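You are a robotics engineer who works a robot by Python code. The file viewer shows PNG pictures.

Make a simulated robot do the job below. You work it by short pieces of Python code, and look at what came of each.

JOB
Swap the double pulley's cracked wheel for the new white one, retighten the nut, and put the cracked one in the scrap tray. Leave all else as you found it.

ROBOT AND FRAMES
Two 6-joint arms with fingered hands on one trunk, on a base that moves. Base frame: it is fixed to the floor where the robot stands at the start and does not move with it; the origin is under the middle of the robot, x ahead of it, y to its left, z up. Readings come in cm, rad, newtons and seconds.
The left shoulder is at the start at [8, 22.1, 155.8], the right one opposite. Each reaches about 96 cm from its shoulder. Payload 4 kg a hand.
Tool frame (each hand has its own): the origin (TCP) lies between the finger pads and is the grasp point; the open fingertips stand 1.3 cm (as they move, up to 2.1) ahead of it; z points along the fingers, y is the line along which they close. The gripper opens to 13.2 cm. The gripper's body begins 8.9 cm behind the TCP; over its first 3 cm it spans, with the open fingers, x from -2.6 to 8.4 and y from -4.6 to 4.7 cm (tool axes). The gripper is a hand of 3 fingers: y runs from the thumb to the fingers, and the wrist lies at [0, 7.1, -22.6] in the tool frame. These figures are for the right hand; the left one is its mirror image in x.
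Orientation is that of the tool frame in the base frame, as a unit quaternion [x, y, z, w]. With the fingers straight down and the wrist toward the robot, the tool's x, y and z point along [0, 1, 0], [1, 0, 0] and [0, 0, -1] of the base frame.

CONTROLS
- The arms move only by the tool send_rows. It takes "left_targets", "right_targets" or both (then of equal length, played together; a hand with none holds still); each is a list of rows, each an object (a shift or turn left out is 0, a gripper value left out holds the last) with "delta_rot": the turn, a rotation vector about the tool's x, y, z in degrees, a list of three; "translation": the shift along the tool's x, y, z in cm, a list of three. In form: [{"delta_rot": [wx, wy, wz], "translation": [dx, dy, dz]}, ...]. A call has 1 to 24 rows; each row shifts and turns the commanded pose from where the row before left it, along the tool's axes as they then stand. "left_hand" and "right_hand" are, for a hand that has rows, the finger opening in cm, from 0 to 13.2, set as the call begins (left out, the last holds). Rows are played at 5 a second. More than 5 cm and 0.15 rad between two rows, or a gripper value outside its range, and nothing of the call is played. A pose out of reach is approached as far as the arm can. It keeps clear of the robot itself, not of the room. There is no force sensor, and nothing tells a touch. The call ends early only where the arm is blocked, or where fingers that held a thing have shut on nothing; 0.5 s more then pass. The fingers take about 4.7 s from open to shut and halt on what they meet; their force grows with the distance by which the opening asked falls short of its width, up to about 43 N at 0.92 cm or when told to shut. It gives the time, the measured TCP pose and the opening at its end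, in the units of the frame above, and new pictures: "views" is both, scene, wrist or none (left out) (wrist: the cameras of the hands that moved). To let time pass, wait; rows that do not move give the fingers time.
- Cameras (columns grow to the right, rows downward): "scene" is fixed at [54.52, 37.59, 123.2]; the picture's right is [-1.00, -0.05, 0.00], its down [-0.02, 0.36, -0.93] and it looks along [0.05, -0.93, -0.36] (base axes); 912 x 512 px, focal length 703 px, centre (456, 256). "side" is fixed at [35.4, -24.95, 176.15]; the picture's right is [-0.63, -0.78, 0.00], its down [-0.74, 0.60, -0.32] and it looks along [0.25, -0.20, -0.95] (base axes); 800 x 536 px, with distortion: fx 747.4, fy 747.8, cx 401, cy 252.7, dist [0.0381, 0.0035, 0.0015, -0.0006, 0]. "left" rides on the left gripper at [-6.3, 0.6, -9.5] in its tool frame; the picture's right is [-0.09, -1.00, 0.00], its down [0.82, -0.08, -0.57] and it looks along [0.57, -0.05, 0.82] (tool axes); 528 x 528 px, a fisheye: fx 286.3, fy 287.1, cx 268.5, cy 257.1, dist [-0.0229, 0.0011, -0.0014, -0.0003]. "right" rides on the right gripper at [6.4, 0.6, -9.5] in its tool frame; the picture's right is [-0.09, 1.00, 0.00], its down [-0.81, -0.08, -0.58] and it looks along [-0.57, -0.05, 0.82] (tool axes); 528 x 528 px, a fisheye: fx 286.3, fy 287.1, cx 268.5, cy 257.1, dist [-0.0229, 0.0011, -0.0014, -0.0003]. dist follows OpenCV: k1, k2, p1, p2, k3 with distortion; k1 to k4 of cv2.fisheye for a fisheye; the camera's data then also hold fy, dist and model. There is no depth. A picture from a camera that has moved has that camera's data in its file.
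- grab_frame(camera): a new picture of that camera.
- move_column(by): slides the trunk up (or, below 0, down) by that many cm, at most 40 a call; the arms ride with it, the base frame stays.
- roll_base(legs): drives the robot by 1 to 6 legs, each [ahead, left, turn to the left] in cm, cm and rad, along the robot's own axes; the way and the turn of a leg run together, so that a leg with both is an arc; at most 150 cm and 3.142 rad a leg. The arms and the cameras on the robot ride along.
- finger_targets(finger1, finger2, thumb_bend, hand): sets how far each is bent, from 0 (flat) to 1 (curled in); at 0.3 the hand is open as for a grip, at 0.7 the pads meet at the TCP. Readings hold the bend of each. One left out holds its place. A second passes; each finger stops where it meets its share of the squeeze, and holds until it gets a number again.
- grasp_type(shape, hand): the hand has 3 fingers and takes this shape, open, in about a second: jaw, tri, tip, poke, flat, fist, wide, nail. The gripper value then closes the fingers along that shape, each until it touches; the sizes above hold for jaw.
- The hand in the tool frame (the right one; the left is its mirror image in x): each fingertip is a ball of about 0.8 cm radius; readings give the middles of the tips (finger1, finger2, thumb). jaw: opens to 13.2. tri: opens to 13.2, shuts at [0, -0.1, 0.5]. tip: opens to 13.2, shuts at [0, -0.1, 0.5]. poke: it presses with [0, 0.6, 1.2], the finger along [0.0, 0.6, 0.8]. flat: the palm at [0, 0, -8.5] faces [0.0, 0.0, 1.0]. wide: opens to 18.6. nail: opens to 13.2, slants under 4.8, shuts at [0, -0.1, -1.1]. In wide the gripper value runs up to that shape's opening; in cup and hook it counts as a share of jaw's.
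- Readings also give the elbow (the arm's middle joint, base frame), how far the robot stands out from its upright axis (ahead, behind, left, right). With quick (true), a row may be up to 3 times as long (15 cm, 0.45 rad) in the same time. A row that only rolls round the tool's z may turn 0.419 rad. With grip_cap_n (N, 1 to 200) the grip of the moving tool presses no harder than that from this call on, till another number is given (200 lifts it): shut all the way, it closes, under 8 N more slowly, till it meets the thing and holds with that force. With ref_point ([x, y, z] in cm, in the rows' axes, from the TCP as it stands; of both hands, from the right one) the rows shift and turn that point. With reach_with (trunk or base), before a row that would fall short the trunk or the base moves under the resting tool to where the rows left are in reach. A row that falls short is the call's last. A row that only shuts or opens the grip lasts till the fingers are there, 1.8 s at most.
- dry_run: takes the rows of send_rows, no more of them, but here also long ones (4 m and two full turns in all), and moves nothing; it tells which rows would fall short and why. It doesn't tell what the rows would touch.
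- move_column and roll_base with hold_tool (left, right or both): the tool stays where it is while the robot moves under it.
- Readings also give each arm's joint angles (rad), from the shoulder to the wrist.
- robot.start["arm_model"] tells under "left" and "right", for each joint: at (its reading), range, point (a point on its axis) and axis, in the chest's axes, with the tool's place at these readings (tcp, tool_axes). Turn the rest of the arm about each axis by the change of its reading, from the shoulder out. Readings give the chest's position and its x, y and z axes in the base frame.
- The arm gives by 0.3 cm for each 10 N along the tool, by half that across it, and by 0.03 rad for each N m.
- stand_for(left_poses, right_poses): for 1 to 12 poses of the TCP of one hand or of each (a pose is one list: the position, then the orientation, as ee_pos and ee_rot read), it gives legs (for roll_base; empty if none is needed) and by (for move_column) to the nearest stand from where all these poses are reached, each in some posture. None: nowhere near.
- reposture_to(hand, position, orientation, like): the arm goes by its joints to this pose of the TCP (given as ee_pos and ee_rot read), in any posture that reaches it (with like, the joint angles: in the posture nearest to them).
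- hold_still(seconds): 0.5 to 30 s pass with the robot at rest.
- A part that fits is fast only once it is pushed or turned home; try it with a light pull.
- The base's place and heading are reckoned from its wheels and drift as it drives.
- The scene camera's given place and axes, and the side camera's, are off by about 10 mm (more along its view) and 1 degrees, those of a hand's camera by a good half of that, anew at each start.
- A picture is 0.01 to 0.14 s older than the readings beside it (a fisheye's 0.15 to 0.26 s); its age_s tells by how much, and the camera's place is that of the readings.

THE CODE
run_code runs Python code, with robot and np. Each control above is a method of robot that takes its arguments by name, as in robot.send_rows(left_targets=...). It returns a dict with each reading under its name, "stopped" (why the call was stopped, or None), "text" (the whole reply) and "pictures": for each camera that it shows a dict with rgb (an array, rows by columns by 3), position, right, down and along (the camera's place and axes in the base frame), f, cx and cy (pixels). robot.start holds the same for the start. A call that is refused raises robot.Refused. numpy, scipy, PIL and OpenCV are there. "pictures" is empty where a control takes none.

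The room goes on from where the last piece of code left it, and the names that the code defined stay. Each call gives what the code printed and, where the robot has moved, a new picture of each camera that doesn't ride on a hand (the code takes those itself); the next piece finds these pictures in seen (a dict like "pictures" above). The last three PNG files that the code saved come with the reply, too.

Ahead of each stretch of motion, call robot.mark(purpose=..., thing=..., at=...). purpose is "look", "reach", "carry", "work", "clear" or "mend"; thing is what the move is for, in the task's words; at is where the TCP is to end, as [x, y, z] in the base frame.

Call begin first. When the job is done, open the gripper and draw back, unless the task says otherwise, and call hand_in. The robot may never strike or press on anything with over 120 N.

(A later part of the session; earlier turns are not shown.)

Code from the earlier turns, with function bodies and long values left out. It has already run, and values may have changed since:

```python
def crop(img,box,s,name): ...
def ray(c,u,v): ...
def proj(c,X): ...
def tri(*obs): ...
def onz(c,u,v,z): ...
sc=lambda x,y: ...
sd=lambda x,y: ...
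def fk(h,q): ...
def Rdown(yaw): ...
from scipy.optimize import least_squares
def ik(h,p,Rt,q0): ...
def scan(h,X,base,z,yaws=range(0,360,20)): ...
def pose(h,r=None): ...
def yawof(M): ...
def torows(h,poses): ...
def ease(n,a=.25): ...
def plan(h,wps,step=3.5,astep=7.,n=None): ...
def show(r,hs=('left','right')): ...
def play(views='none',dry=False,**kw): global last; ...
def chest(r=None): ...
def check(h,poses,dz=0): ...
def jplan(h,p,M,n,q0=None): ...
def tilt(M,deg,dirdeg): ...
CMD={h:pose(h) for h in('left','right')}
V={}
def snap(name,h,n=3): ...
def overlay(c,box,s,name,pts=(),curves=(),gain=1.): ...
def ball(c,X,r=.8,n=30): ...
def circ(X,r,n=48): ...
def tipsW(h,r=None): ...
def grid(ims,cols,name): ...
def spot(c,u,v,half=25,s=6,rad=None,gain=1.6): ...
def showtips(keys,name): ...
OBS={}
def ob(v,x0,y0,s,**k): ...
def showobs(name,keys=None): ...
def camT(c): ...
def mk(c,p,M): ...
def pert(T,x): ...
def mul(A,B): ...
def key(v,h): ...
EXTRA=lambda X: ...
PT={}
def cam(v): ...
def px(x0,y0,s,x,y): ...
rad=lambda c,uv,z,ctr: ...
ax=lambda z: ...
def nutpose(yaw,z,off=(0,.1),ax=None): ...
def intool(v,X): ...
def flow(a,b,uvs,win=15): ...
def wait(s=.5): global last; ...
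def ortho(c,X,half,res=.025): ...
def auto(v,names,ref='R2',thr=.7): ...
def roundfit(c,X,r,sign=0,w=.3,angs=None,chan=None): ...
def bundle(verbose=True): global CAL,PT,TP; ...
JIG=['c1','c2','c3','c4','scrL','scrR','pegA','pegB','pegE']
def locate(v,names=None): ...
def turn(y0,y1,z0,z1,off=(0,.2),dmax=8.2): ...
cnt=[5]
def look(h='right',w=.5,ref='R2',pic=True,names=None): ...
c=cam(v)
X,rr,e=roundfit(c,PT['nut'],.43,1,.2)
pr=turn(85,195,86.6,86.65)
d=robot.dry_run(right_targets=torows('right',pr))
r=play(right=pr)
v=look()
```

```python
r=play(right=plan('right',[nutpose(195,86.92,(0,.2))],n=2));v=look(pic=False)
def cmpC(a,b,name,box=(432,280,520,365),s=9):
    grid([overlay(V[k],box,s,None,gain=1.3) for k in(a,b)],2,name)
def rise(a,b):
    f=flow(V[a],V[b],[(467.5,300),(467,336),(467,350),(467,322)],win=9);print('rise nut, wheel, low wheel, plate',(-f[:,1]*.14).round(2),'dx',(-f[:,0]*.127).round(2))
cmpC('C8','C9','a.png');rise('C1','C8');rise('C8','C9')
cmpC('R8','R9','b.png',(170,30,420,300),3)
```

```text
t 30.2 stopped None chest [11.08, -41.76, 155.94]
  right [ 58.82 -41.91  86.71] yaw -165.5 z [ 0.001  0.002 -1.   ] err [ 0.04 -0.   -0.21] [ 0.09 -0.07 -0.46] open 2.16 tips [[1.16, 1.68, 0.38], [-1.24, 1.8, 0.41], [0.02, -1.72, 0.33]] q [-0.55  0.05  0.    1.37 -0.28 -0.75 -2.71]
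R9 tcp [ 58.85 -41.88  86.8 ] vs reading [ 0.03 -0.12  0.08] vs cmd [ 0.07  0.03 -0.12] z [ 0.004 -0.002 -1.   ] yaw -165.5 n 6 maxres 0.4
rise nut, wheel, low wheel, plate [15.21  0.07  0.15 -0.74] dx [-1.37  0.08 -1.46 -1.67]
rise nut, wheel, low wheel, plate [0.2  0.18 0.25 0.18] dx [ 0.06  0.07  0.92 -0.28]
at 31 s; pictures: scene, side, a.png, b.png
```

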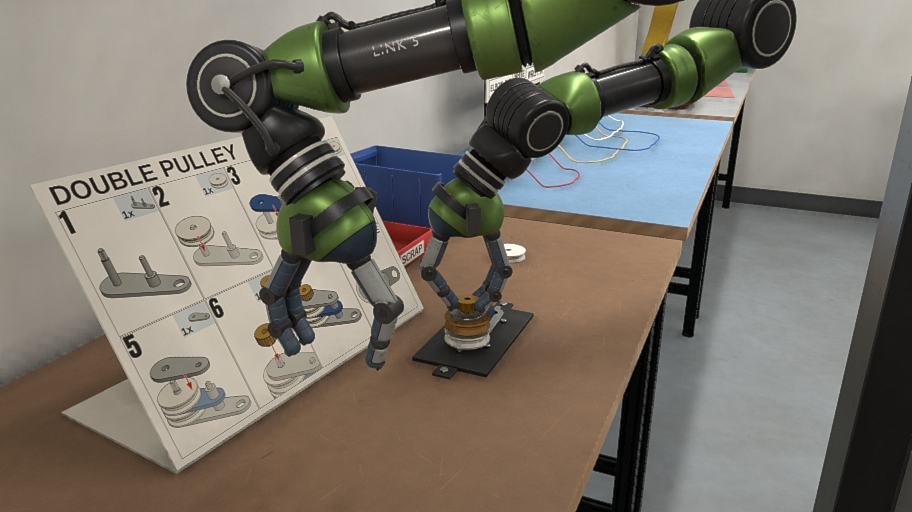

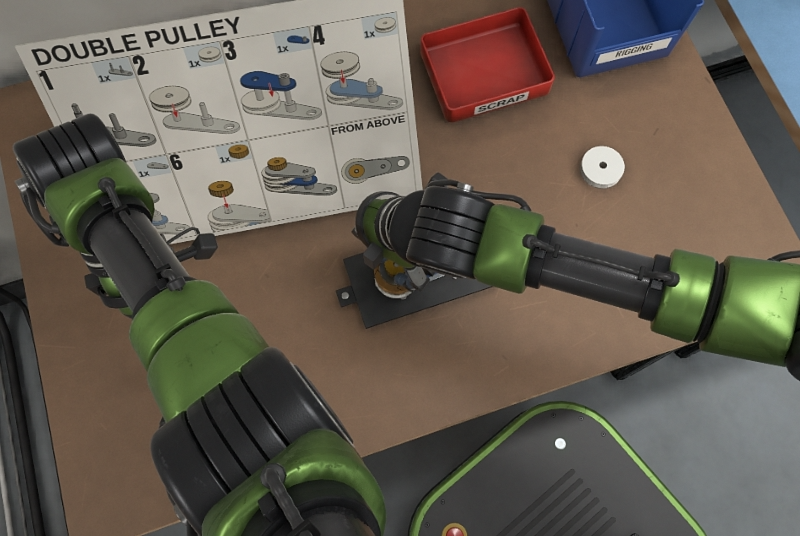

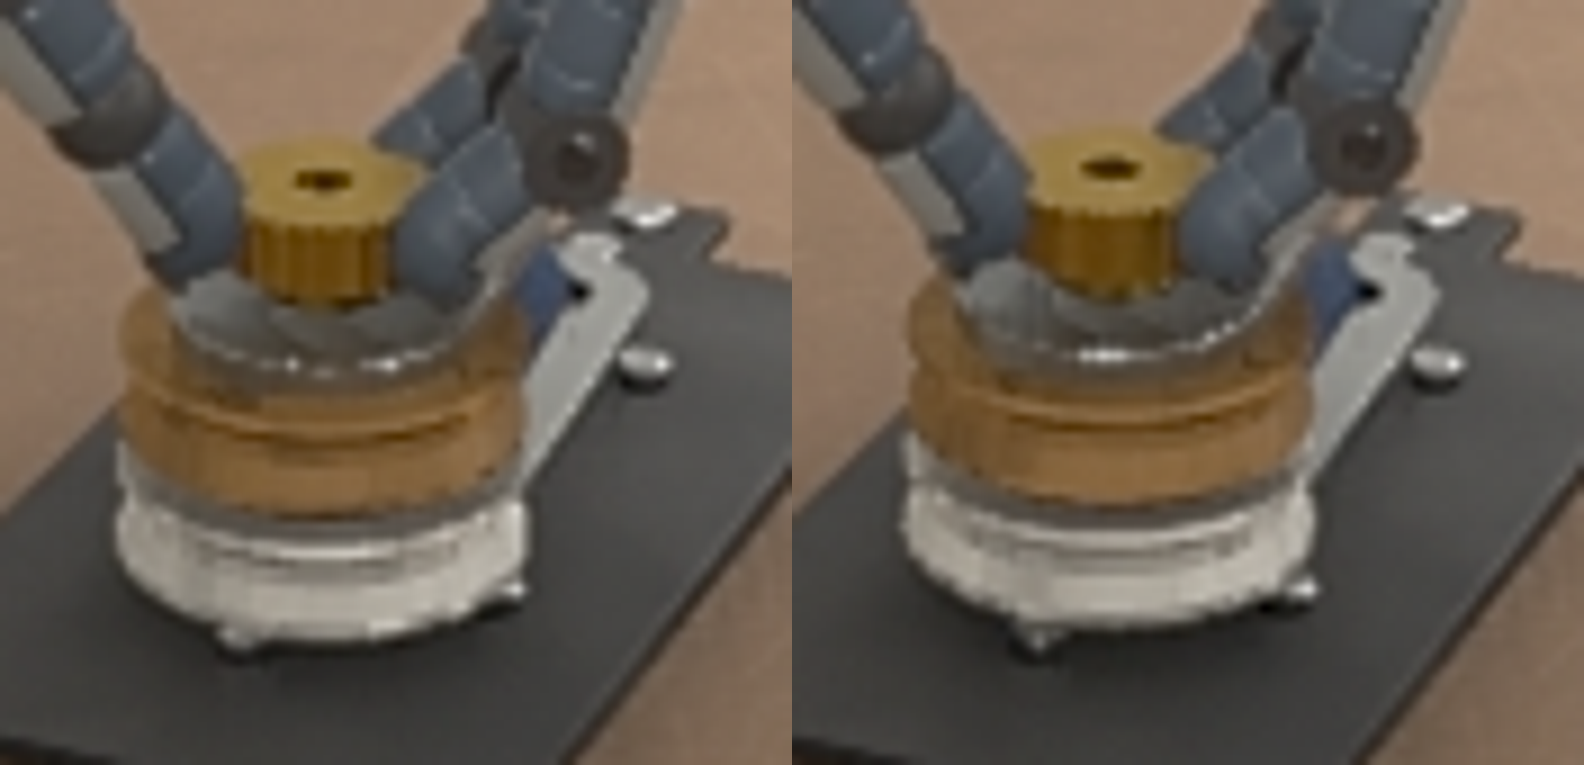

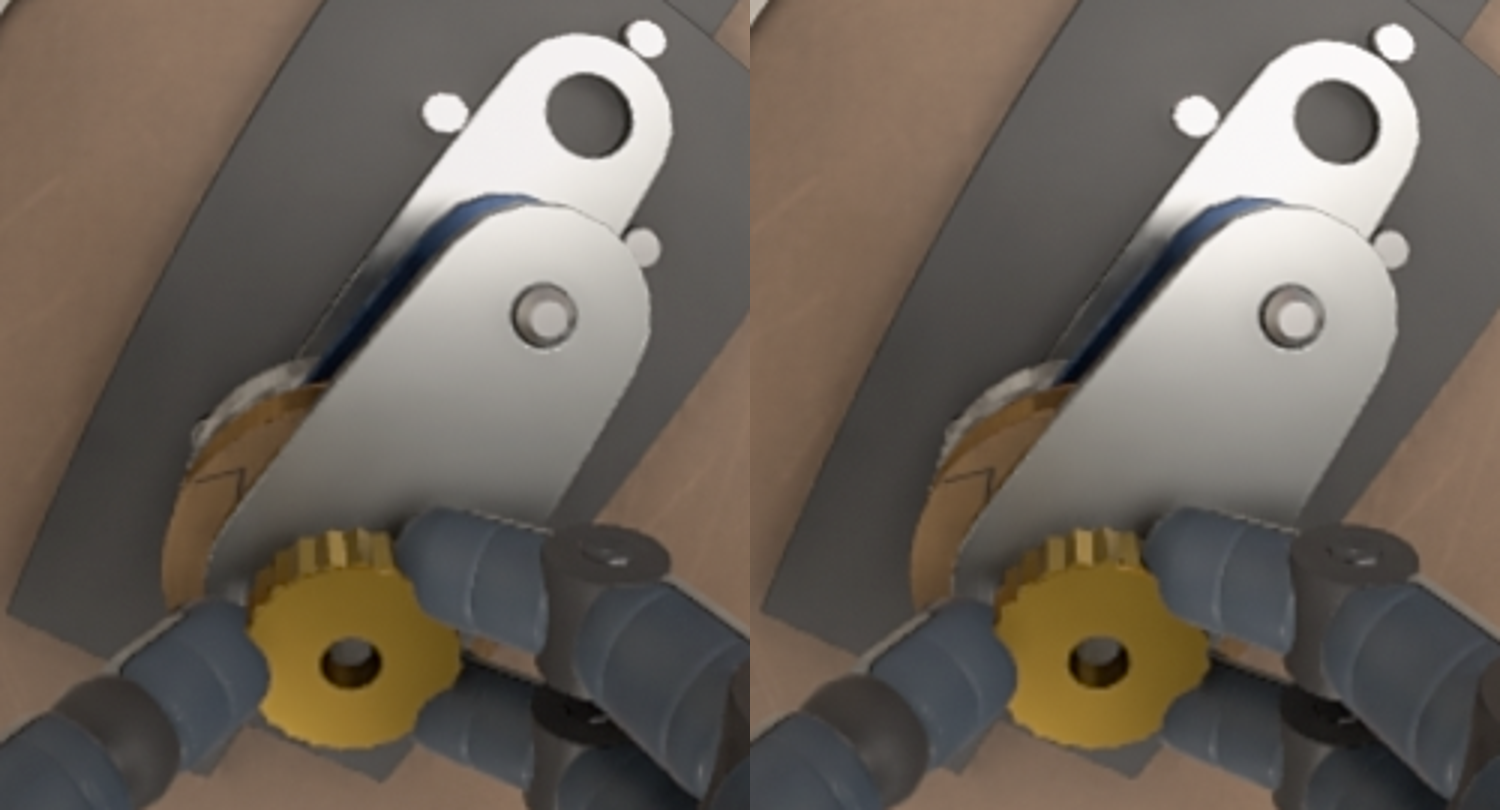

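```python
def windback(y0,y1,n=23):
    p=CMD['right'][0];return [(p.copy(),Rdown(y0+(y1-y0)*k)) for k in ease(n,.15)]
play(right=plan('right',[nutpose(195,86.66,(0,.2))],n=2))
play(right=[CMD['right']],right_hand=4.4)
r=play(right=windback(195,-140)+[nutpose(-140,86.72,(0,.2))]);assert not r['stopped']
v=look(pic=False,ref='R4')
c=cam(v);X,rr,e=roundfit(c,PT['nut']+[0,0,.14],.43,1,.2);print(X,rr,e,intool(v,X))
cmpC('C3','C'+v[1:],'a.png');cmpC('R4',v,'b.png',(170,60,420,330),3)
```

```text
t 31.4 stopped None chest [11.05, -41.73, 155.94]
  right [ 58.9  -41.73  86.68] yaw -165.5 z [ 0.001  0.002 -1.   ] err [0.12 0.18 0.02] [ 0.09 -0.07 -0.46] open 2.16 tips [[1.16, 1.68, 0.38], [-1.24, 1.8, 0.41], [0.02, -1.72, 0.33]] q [-0.55  0.05  0.    1.36 -0.28 -0.74 -2.71]
t 32.8 stopped None chest [11.04, -41.76, 155.94]
  right [ 58.9  -41.72  86.68] yaw -165.5 z [ 0.003  0.    -1.   ] err [0.12 0.19 0.02] [ 0.02 -0.16 -0.46] open 4.35 tips [[1.2, 3.04, 0.48], [-1.13, 2.96, 0.53], [-0.01, -2.97, 0.39]] q [-0.55  0.05  0.    1.36 -0.28 -0.74 -2.71]
t 38.1 stopped None chest [11.05, -41.76, 155.94]
  right [ 58.77 -41.91  86.66] yaw -140.4 z [-0.002  0.001 -1.   ] err [ 0.03 -0.08 -0.06] [ 0.05  0.1  -0.41] open 4.37 tips [[1.2, 3.04, 0.48], [-1.13, 2.96, 0.53], [0.01, -3.09, 0.36]] q [-0.47  0.05  0.    1.36  0.22 -0.74  2.81]
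R10 tcp [ 58.78 -41.87  86.67] vs reading [-0.01 -0.04 -0.03] vs cmd [ 0.04 -0.04 -0.05] z [ 0.001  0.001 -1.   ] yaw -140.5 n 7 maxres 0.8
[ 58.65025034 -41.99469445  86.8751921 ] 0.41634306462211507 0.009444134605591986 [ 0.00962993  0.17715344 -0.20747619]
at 39 s; pictures: scene, side, a.png, b.png
```

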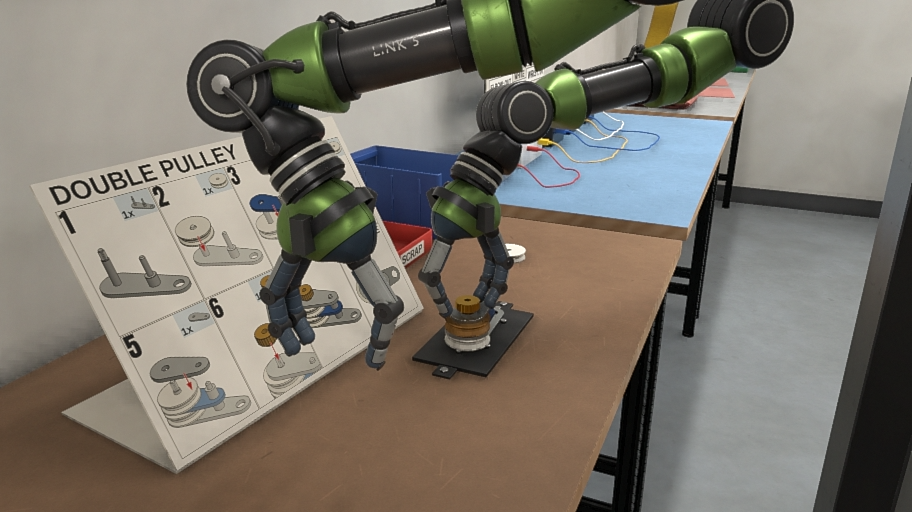

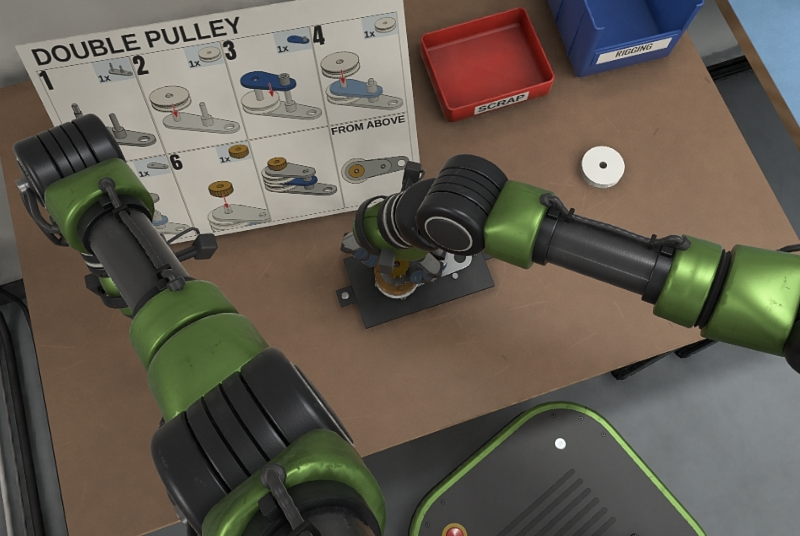

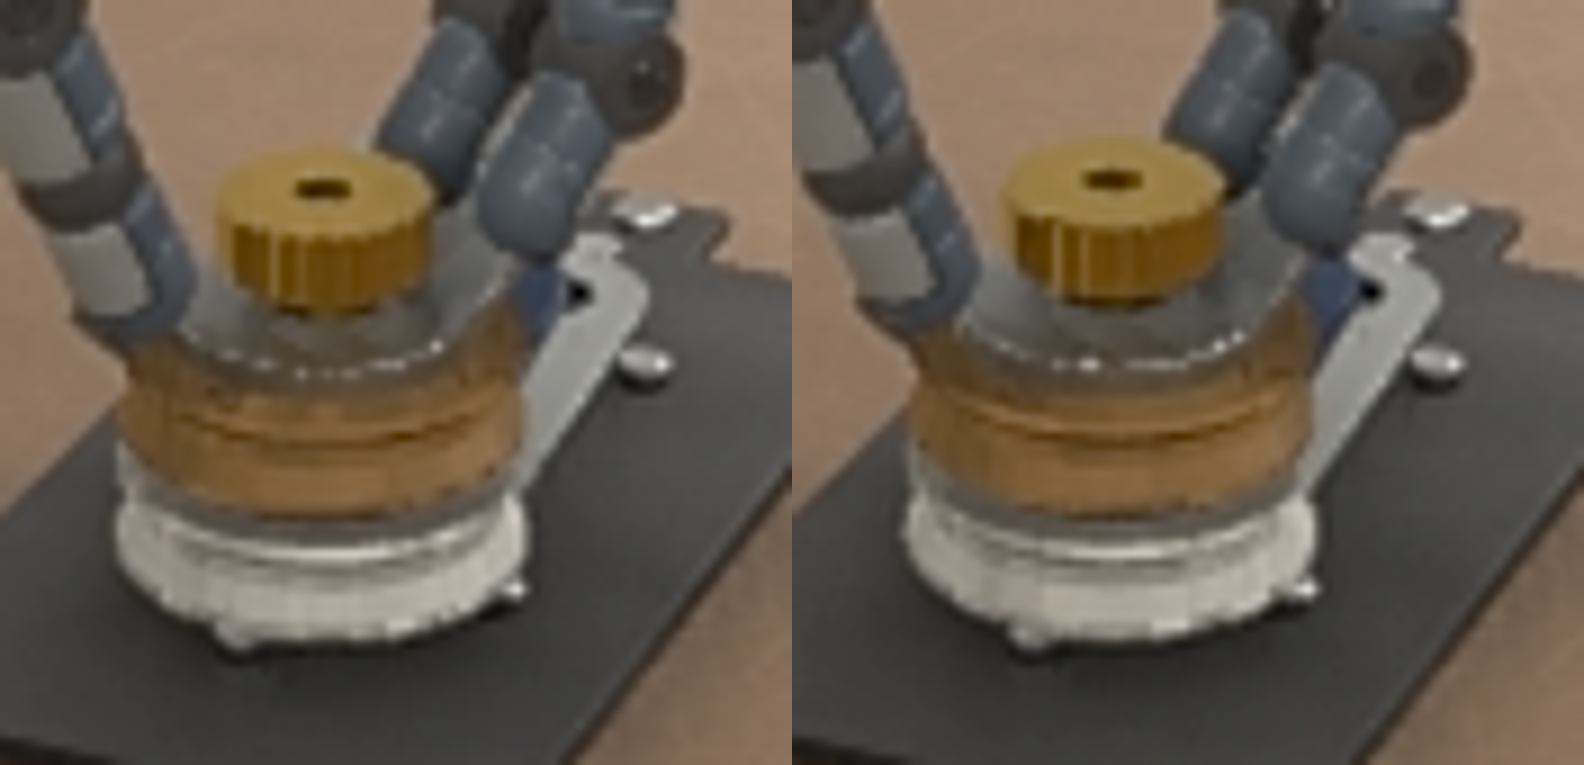

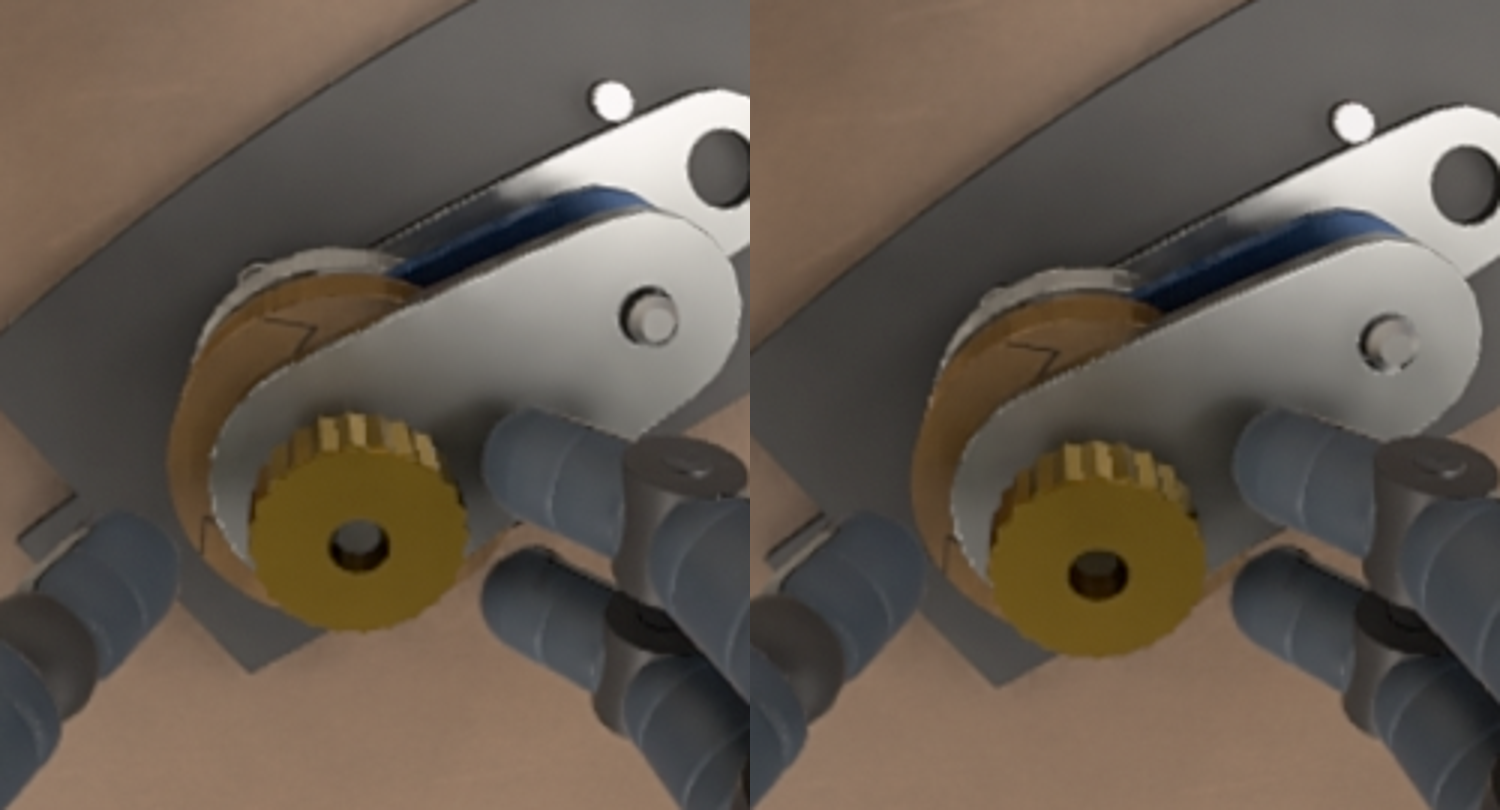

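```python
def stroke(z0,z1,lift=0,y0=-140,y1=195):
    pr=turn(y0,y1,z0,z1)
    for k,f in zip((-3,-2,-1),(.3,.7,1)): pr[k]=(pr[k][0]+[0,0,lift*f],pr[k][1])
    for i in range(0,len(pr),23):
        r=play(right=pr[i:i+23]);assert not r['stopped']
play(right=[CMD['right']],right_hand=0,grip_cap_n=22)
stroke(86.72,86.84,.25)
v=look(pic=False)
cmpC('C8','C'+v[1:],'a.png');cmpC('R8',v,'b.png',(170,30,420,300),3)
```

```text
t 40.1 stopped None chest [11.08, -41.76, 155.94]
  right [ 58.78 -41.92  86.64] yaw -140.3 z [-0.002  0.001 -1.   ] err [ 0.04 -0.09 -0.08] [ 0.05  0.1  -0.31] open 2.2 tips [[1.21, 1.86, 0.47], [-1.19, 1.87, 0.44], [-0.01, -1.79, 0.35]] q [-0.47  0.05  0.    1.36  0.22 -0.74  2.8 ]
t 45.3 stopped None chest [11.1, -41.71, 155.94]
  right [ 58.41 -42.03  86.67] yaw 31.3 z [-0.001  0.003 -1.   ] err [-0.01  0.03 -0.11] [ 0.16  0.04 -0.18] open 2.13 tips [[1.35, 1.71, 0.44], [-1.15, 1.72, 0.46], [-0.01, -1.79, 0.35]] q [-0.51  0.51  0.    0.7  -0.03 -1.91 -0.04]
t 50.1 stopped None chest [11.05, -41.76, 155.94]
  right [ 58.97 -41.87  86.96] yaw -165.4 z [ 0.002 -0.001 -1.   ] err [ 0.19  0.04 -0.13] [-0.07 -0.09 -0.37] open 2.16 tips [[1.35, 1.71, 0.44], [-1.19, 1.77, 0.56], [-0.01, -1.79, 0.35]] q [-0.55  0.05  0.    1.37 -0.28 -0.76 -2.71]
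R11 tcp [ 58.85 -41.94  86.92] vs reading [-0.06 -0.08  0.1 ] vs cmd [ 0.07 -0.03 -0.17] z [ 0.003 -0.002 -1.   ] yaw -165.5 n 6 maxres 0.5
at 51 s; pictures: scene, side, a.png, b.png
```

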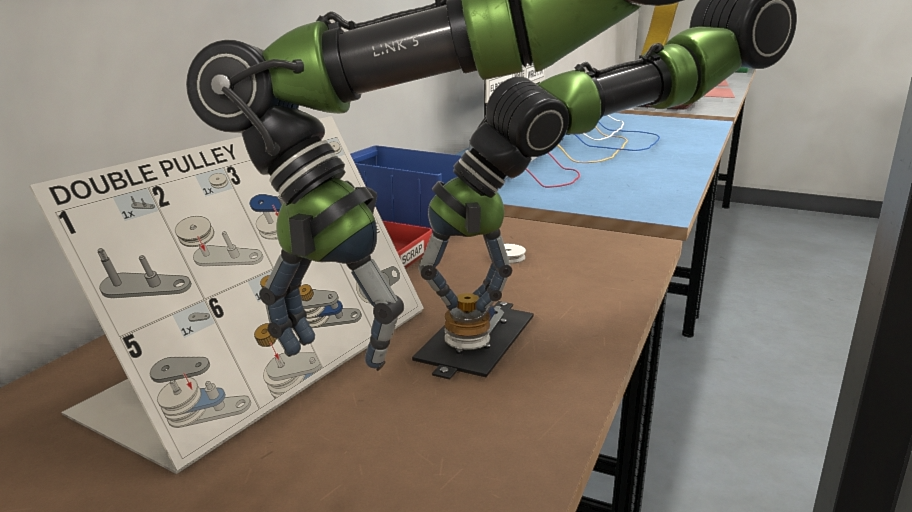

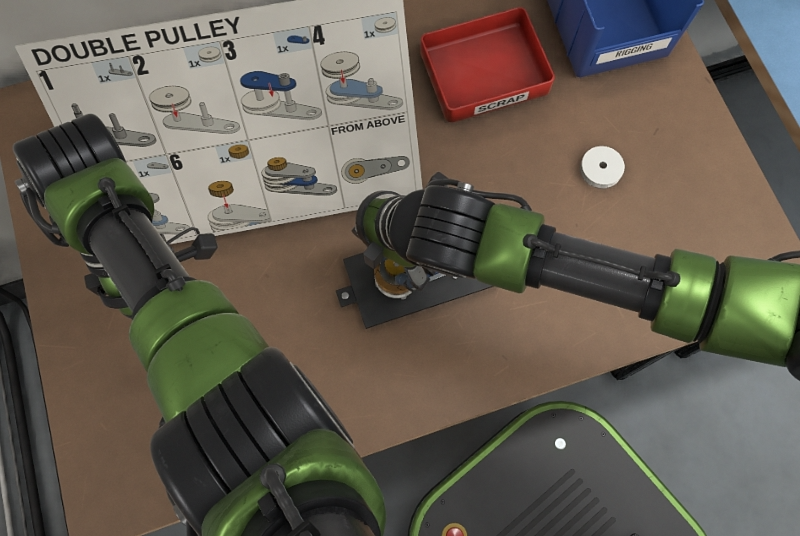

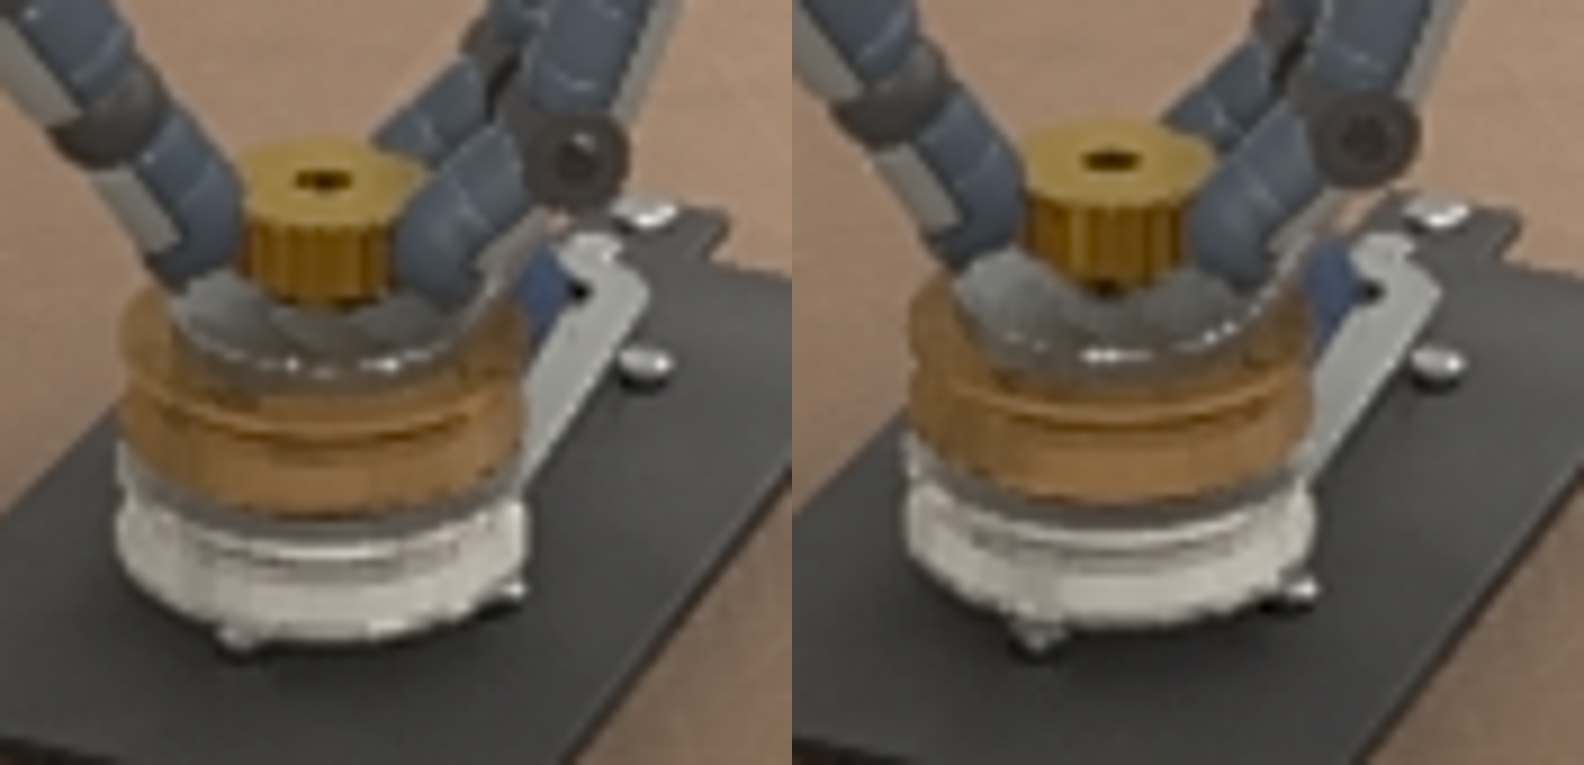

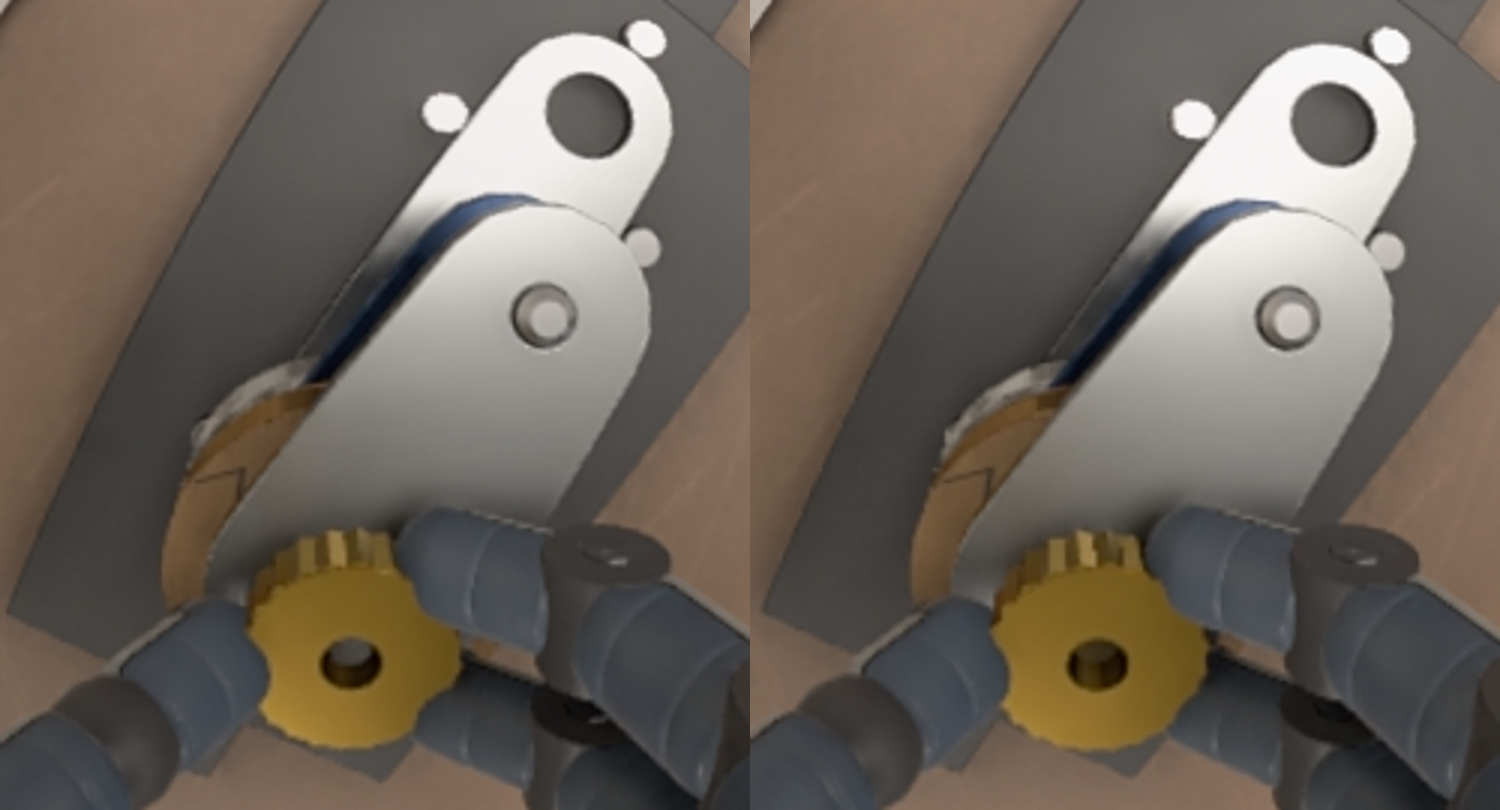

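```python
def again(z):
    play(right=plan('right',[nutpose(195,z-.03,(0,.2))],n=2))
    play(right=[CMD['right']],right_hand=4.4)
    r=play(right=windback(195,-140)+[nutpose(-140,z,(0,.2))]);assert not r['stopped']
    v0=look(pic=False,ref='R4')
    play(right=[CMD['right']],right_hand=0,grip_cap_n=22)
    stroke(z,z+.116,.27)
    return v0,look(pic=False)
v0,v=again(86.84)
cmpC('C8','C'+v[1:],'a.png');cmpC('R8',v,'b.png',(170,30,420,300),3);cmpC('C3','C'+v0[1:],'c.png')
```

```text
t 51.2 stopped None chest [11.05, -41.74, 155.94]
  right [ 58.77 -41.86  86.72] yaw -165.5 z [ 0.002 -0.001 -1.   ] err [-0.01  0.05 -0.09] [-0.07 -0.09 -0.46] open 2.16 tips [[1.35, 1.71, 0.44], [-1.19, 1.77, 0.56], [-0.01, -1.79, 0.35]] q [-0.55  0.05  0.    1.36 -0.28 -0.75 -2.71]
t 52.4 stopped None chest [11.04, -41.75, 155.94]
  right [ 58.76 -41.88  86.71] yaw -165.4 z [ 0.004 -0.001 -1.   ] err [-0.02  0.03 -0.1 ] [-0.05 -0.25 -0.37] open 4.25 tips [[1.17, 3.02, 0.49], [-1.15, 3.07, 0.58], [-0.02, -3.14, 0.45]] q [-0.55  0.05  0.    1.36 -0.28 -0.75 -2.71]
t 57.6 stopped None chest [11.06, -41.76, 155.94]
  right [ 58.8  -41.81  86.74] yaw -140.7 z [-0.001 -0.002 -1.   ] err [ 0.06  0.02 -0.1 ] [-0.1   0.05 -0.67] open 4.25 tips [[1.17, 3.02, 0.49], [-1.15, 3.07, 0.58], [-0.02, -3.14, 0.45]] q [-0.47  0.05  0.    1.36  0.21 -0.74  2.82]
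R12 tcp [ 58.8  -41.86  86.72] vs reading [-0.02 -0.08  0.03] vs cmd [ 0.06 -0.03 -0.12] z [ 0.001 -0.002 -1.   ] yaw -140.7 n 7 maxres 0.7
t 59.9 stopped None chest [11.06, -41.77, 155.94]
  right [ 58.78 -41.84  86.7 ] yaw -140.6 z [-0.004 -0.003 -1.   ] err [ 0.04 -0.01 -0.14] [-0.16  0.2  -0.57] open 2.05 tips [[1.26, 1.72, 0.56], [-1.26, 1.98, 0.61], [-0.02, -1.7, 0.34]] q [-0.47  0.05  0.    1.36  0.21 -0.74  2.82]
t 65.1 stopped None chest [11.1, -41.46, 155.83]
  right [ 58.44 -41.97  86.72] yaw 30.9 z [-0.007  0.004 -1.   ] err [ 0.02  0.09 -0.18] [ 0.22  0.4  -0.59] open 2.03 tips [[1.19, 1.71, 0.44], [-1.09, 1.94, 0.54], [0.0, -1.68, 0.32]] q [-0.51  0.51  0.    0.7  -0.02 -1.91 -0.04]
t 70.2 stopped None chest [11.01, -41.63, 155.84]
  right [ 58.81 -41.88  86.78] yaw -165.5 z [ 0.002 -0.001 -1.   ] err [ 0.03  0.03 -0.45] [-0.07 -0.09 -0.46] open 1.98 tips [[1.17, 1.64, 0.5], [-1.16, 1.95, 0.49], [-0.02, -1.76, 0.34]] q [-0.55  0.05  0.    1.37 -0.28 -0.76 -2.71]
R13 tcp [ 58.83 -41.94  86.84] vs reading [-0.01 -0.07  0.06] vs cmd [ 0.05 -0.03 -0.39] z [ 0.005 -0.006 -1.   ] yaw -165.6 n 7 maxres 0.6
at 71 s; pictures: scene, side, a.png, b.png, c.png
```

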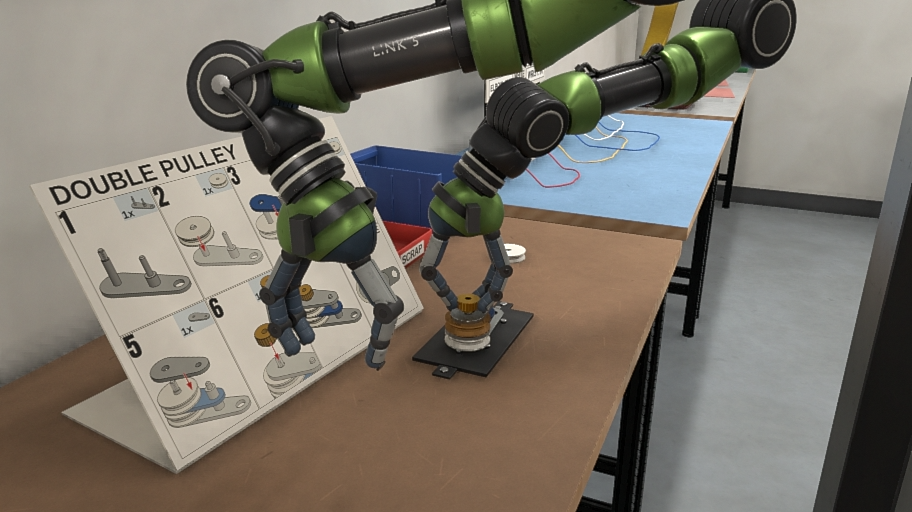

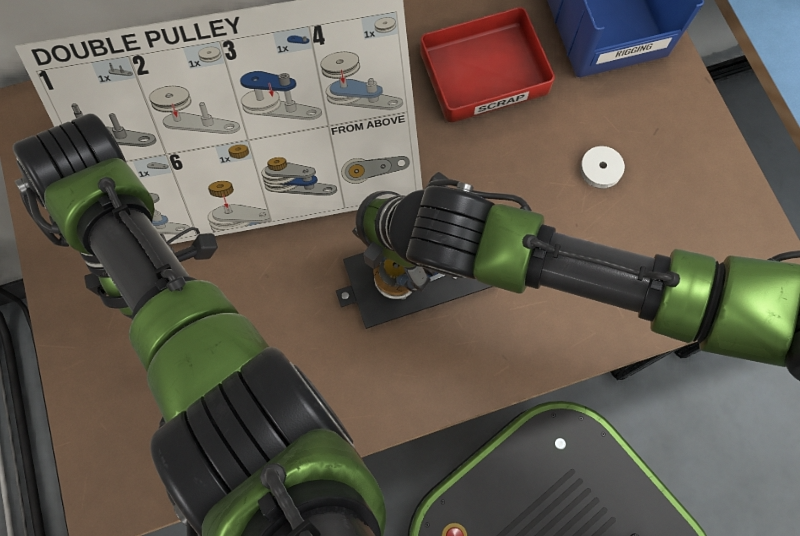

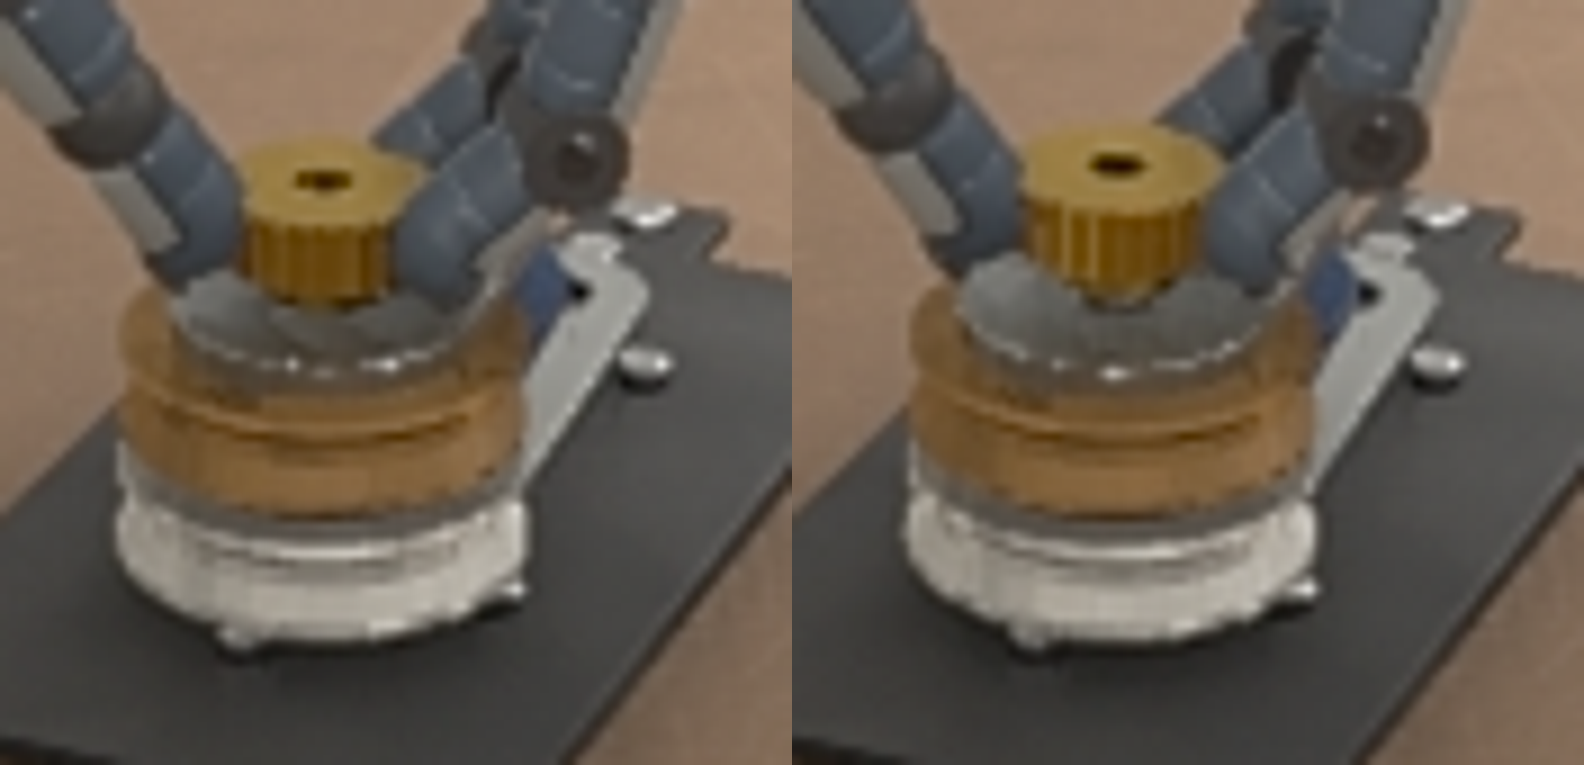

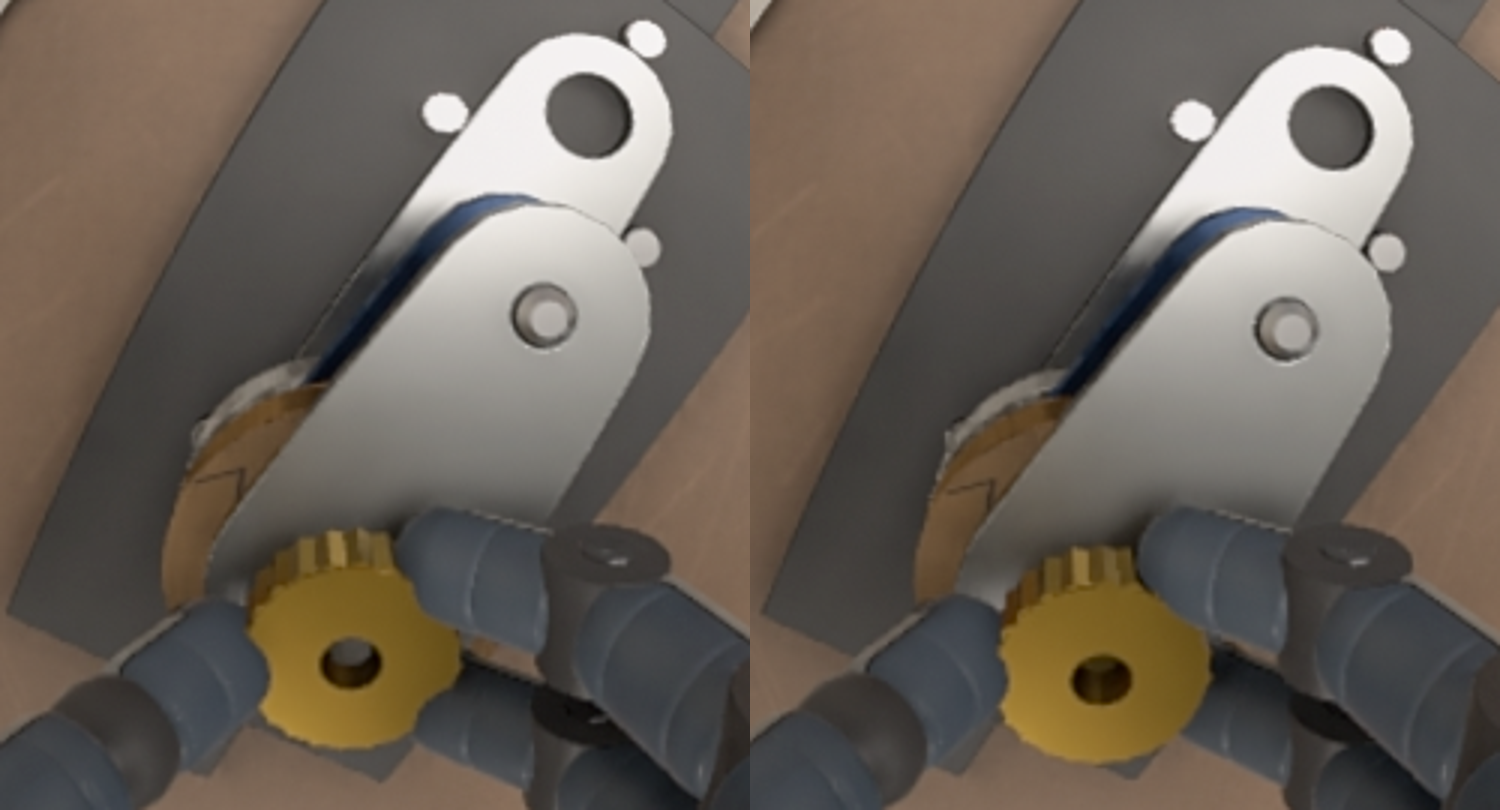

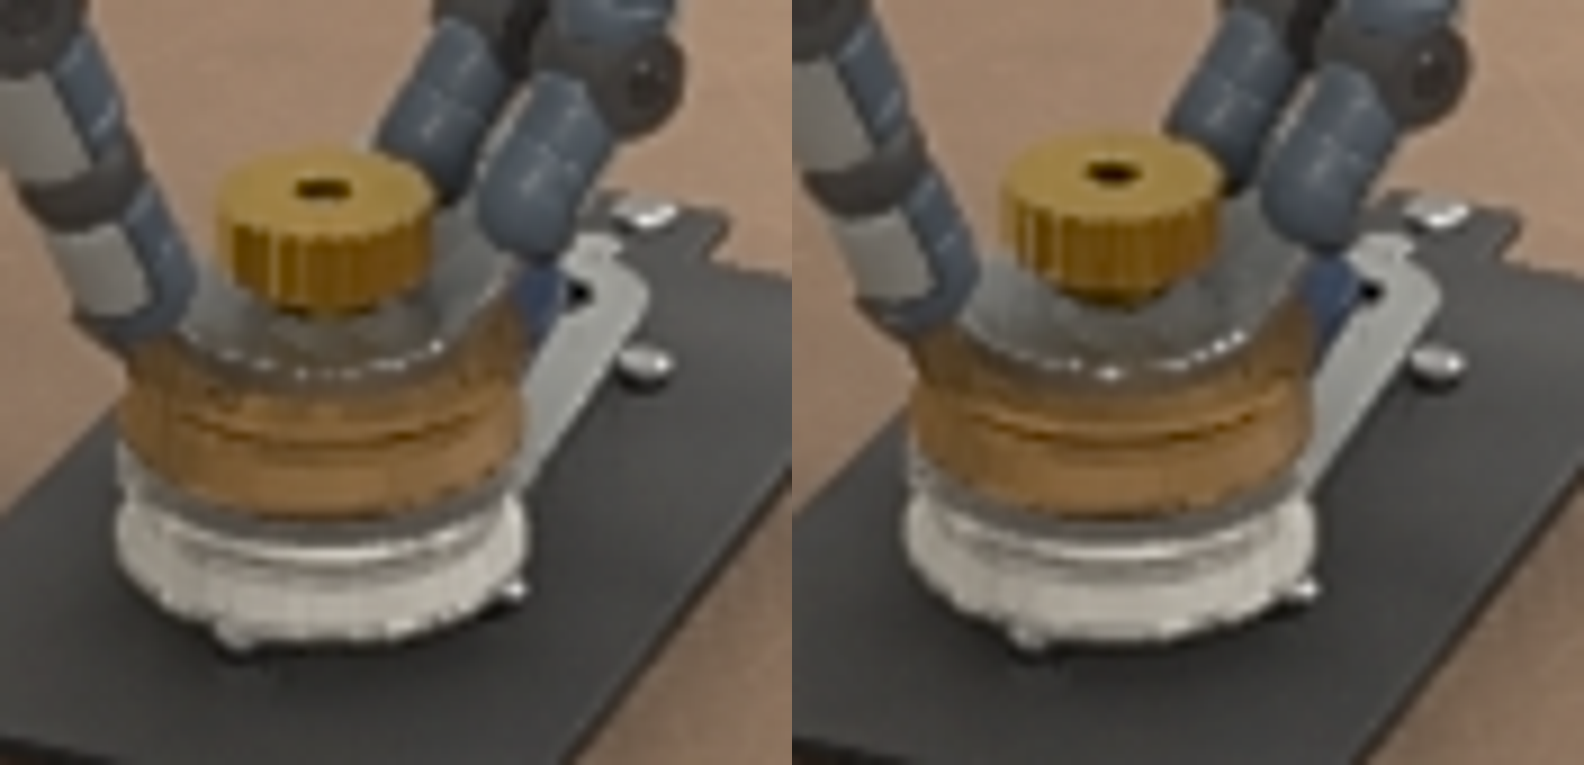

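```python
robot.mark(purpose='carry',thing='nut',at=[58.8,-41.9,89.3])
def rel(h,d,n=None,step=1.):
    return plan(h,[(CMD[h][0]+d,CMD[h][1])],n=n,step=step)
play(right=rel('right',[0,0,.45],n=3));v=look(pic=False)
cmpC('C13','C'+v[1:],'a.png');cmpC('R13',v,'b.png',(170,30,420,300),3)
```

```text
t 71.5 stopped None chest [11.03, -41.63, 155.84]
  right [ 58.81 -41.86  87.27] yaw -165.6 z [ 0.003  0.    -1.   ] err [ 0.03  0.05 -0.41] [ 0.02 -0.16 -0.62] open 1.98 tips [[1.17, 1.64, 0.5], [-1.16, 1.95, 0.49], [-0.02, -1.76, 0.34]] q [-0.55  0.04  0.    1.39 -0.28 -0.77 -2.71]
R14 tcp [ 58.86 -41.92  87.32] vs reading [ 0.11 -0.05  0.07] vs cmd [ 0.08 -0.01 -0.36] z [ 0.006 -0.002 -1.   ] yaw -165.6 n 6 maxres 0.5
at 72 s; pictures: scene, side, a.png, b.png
```

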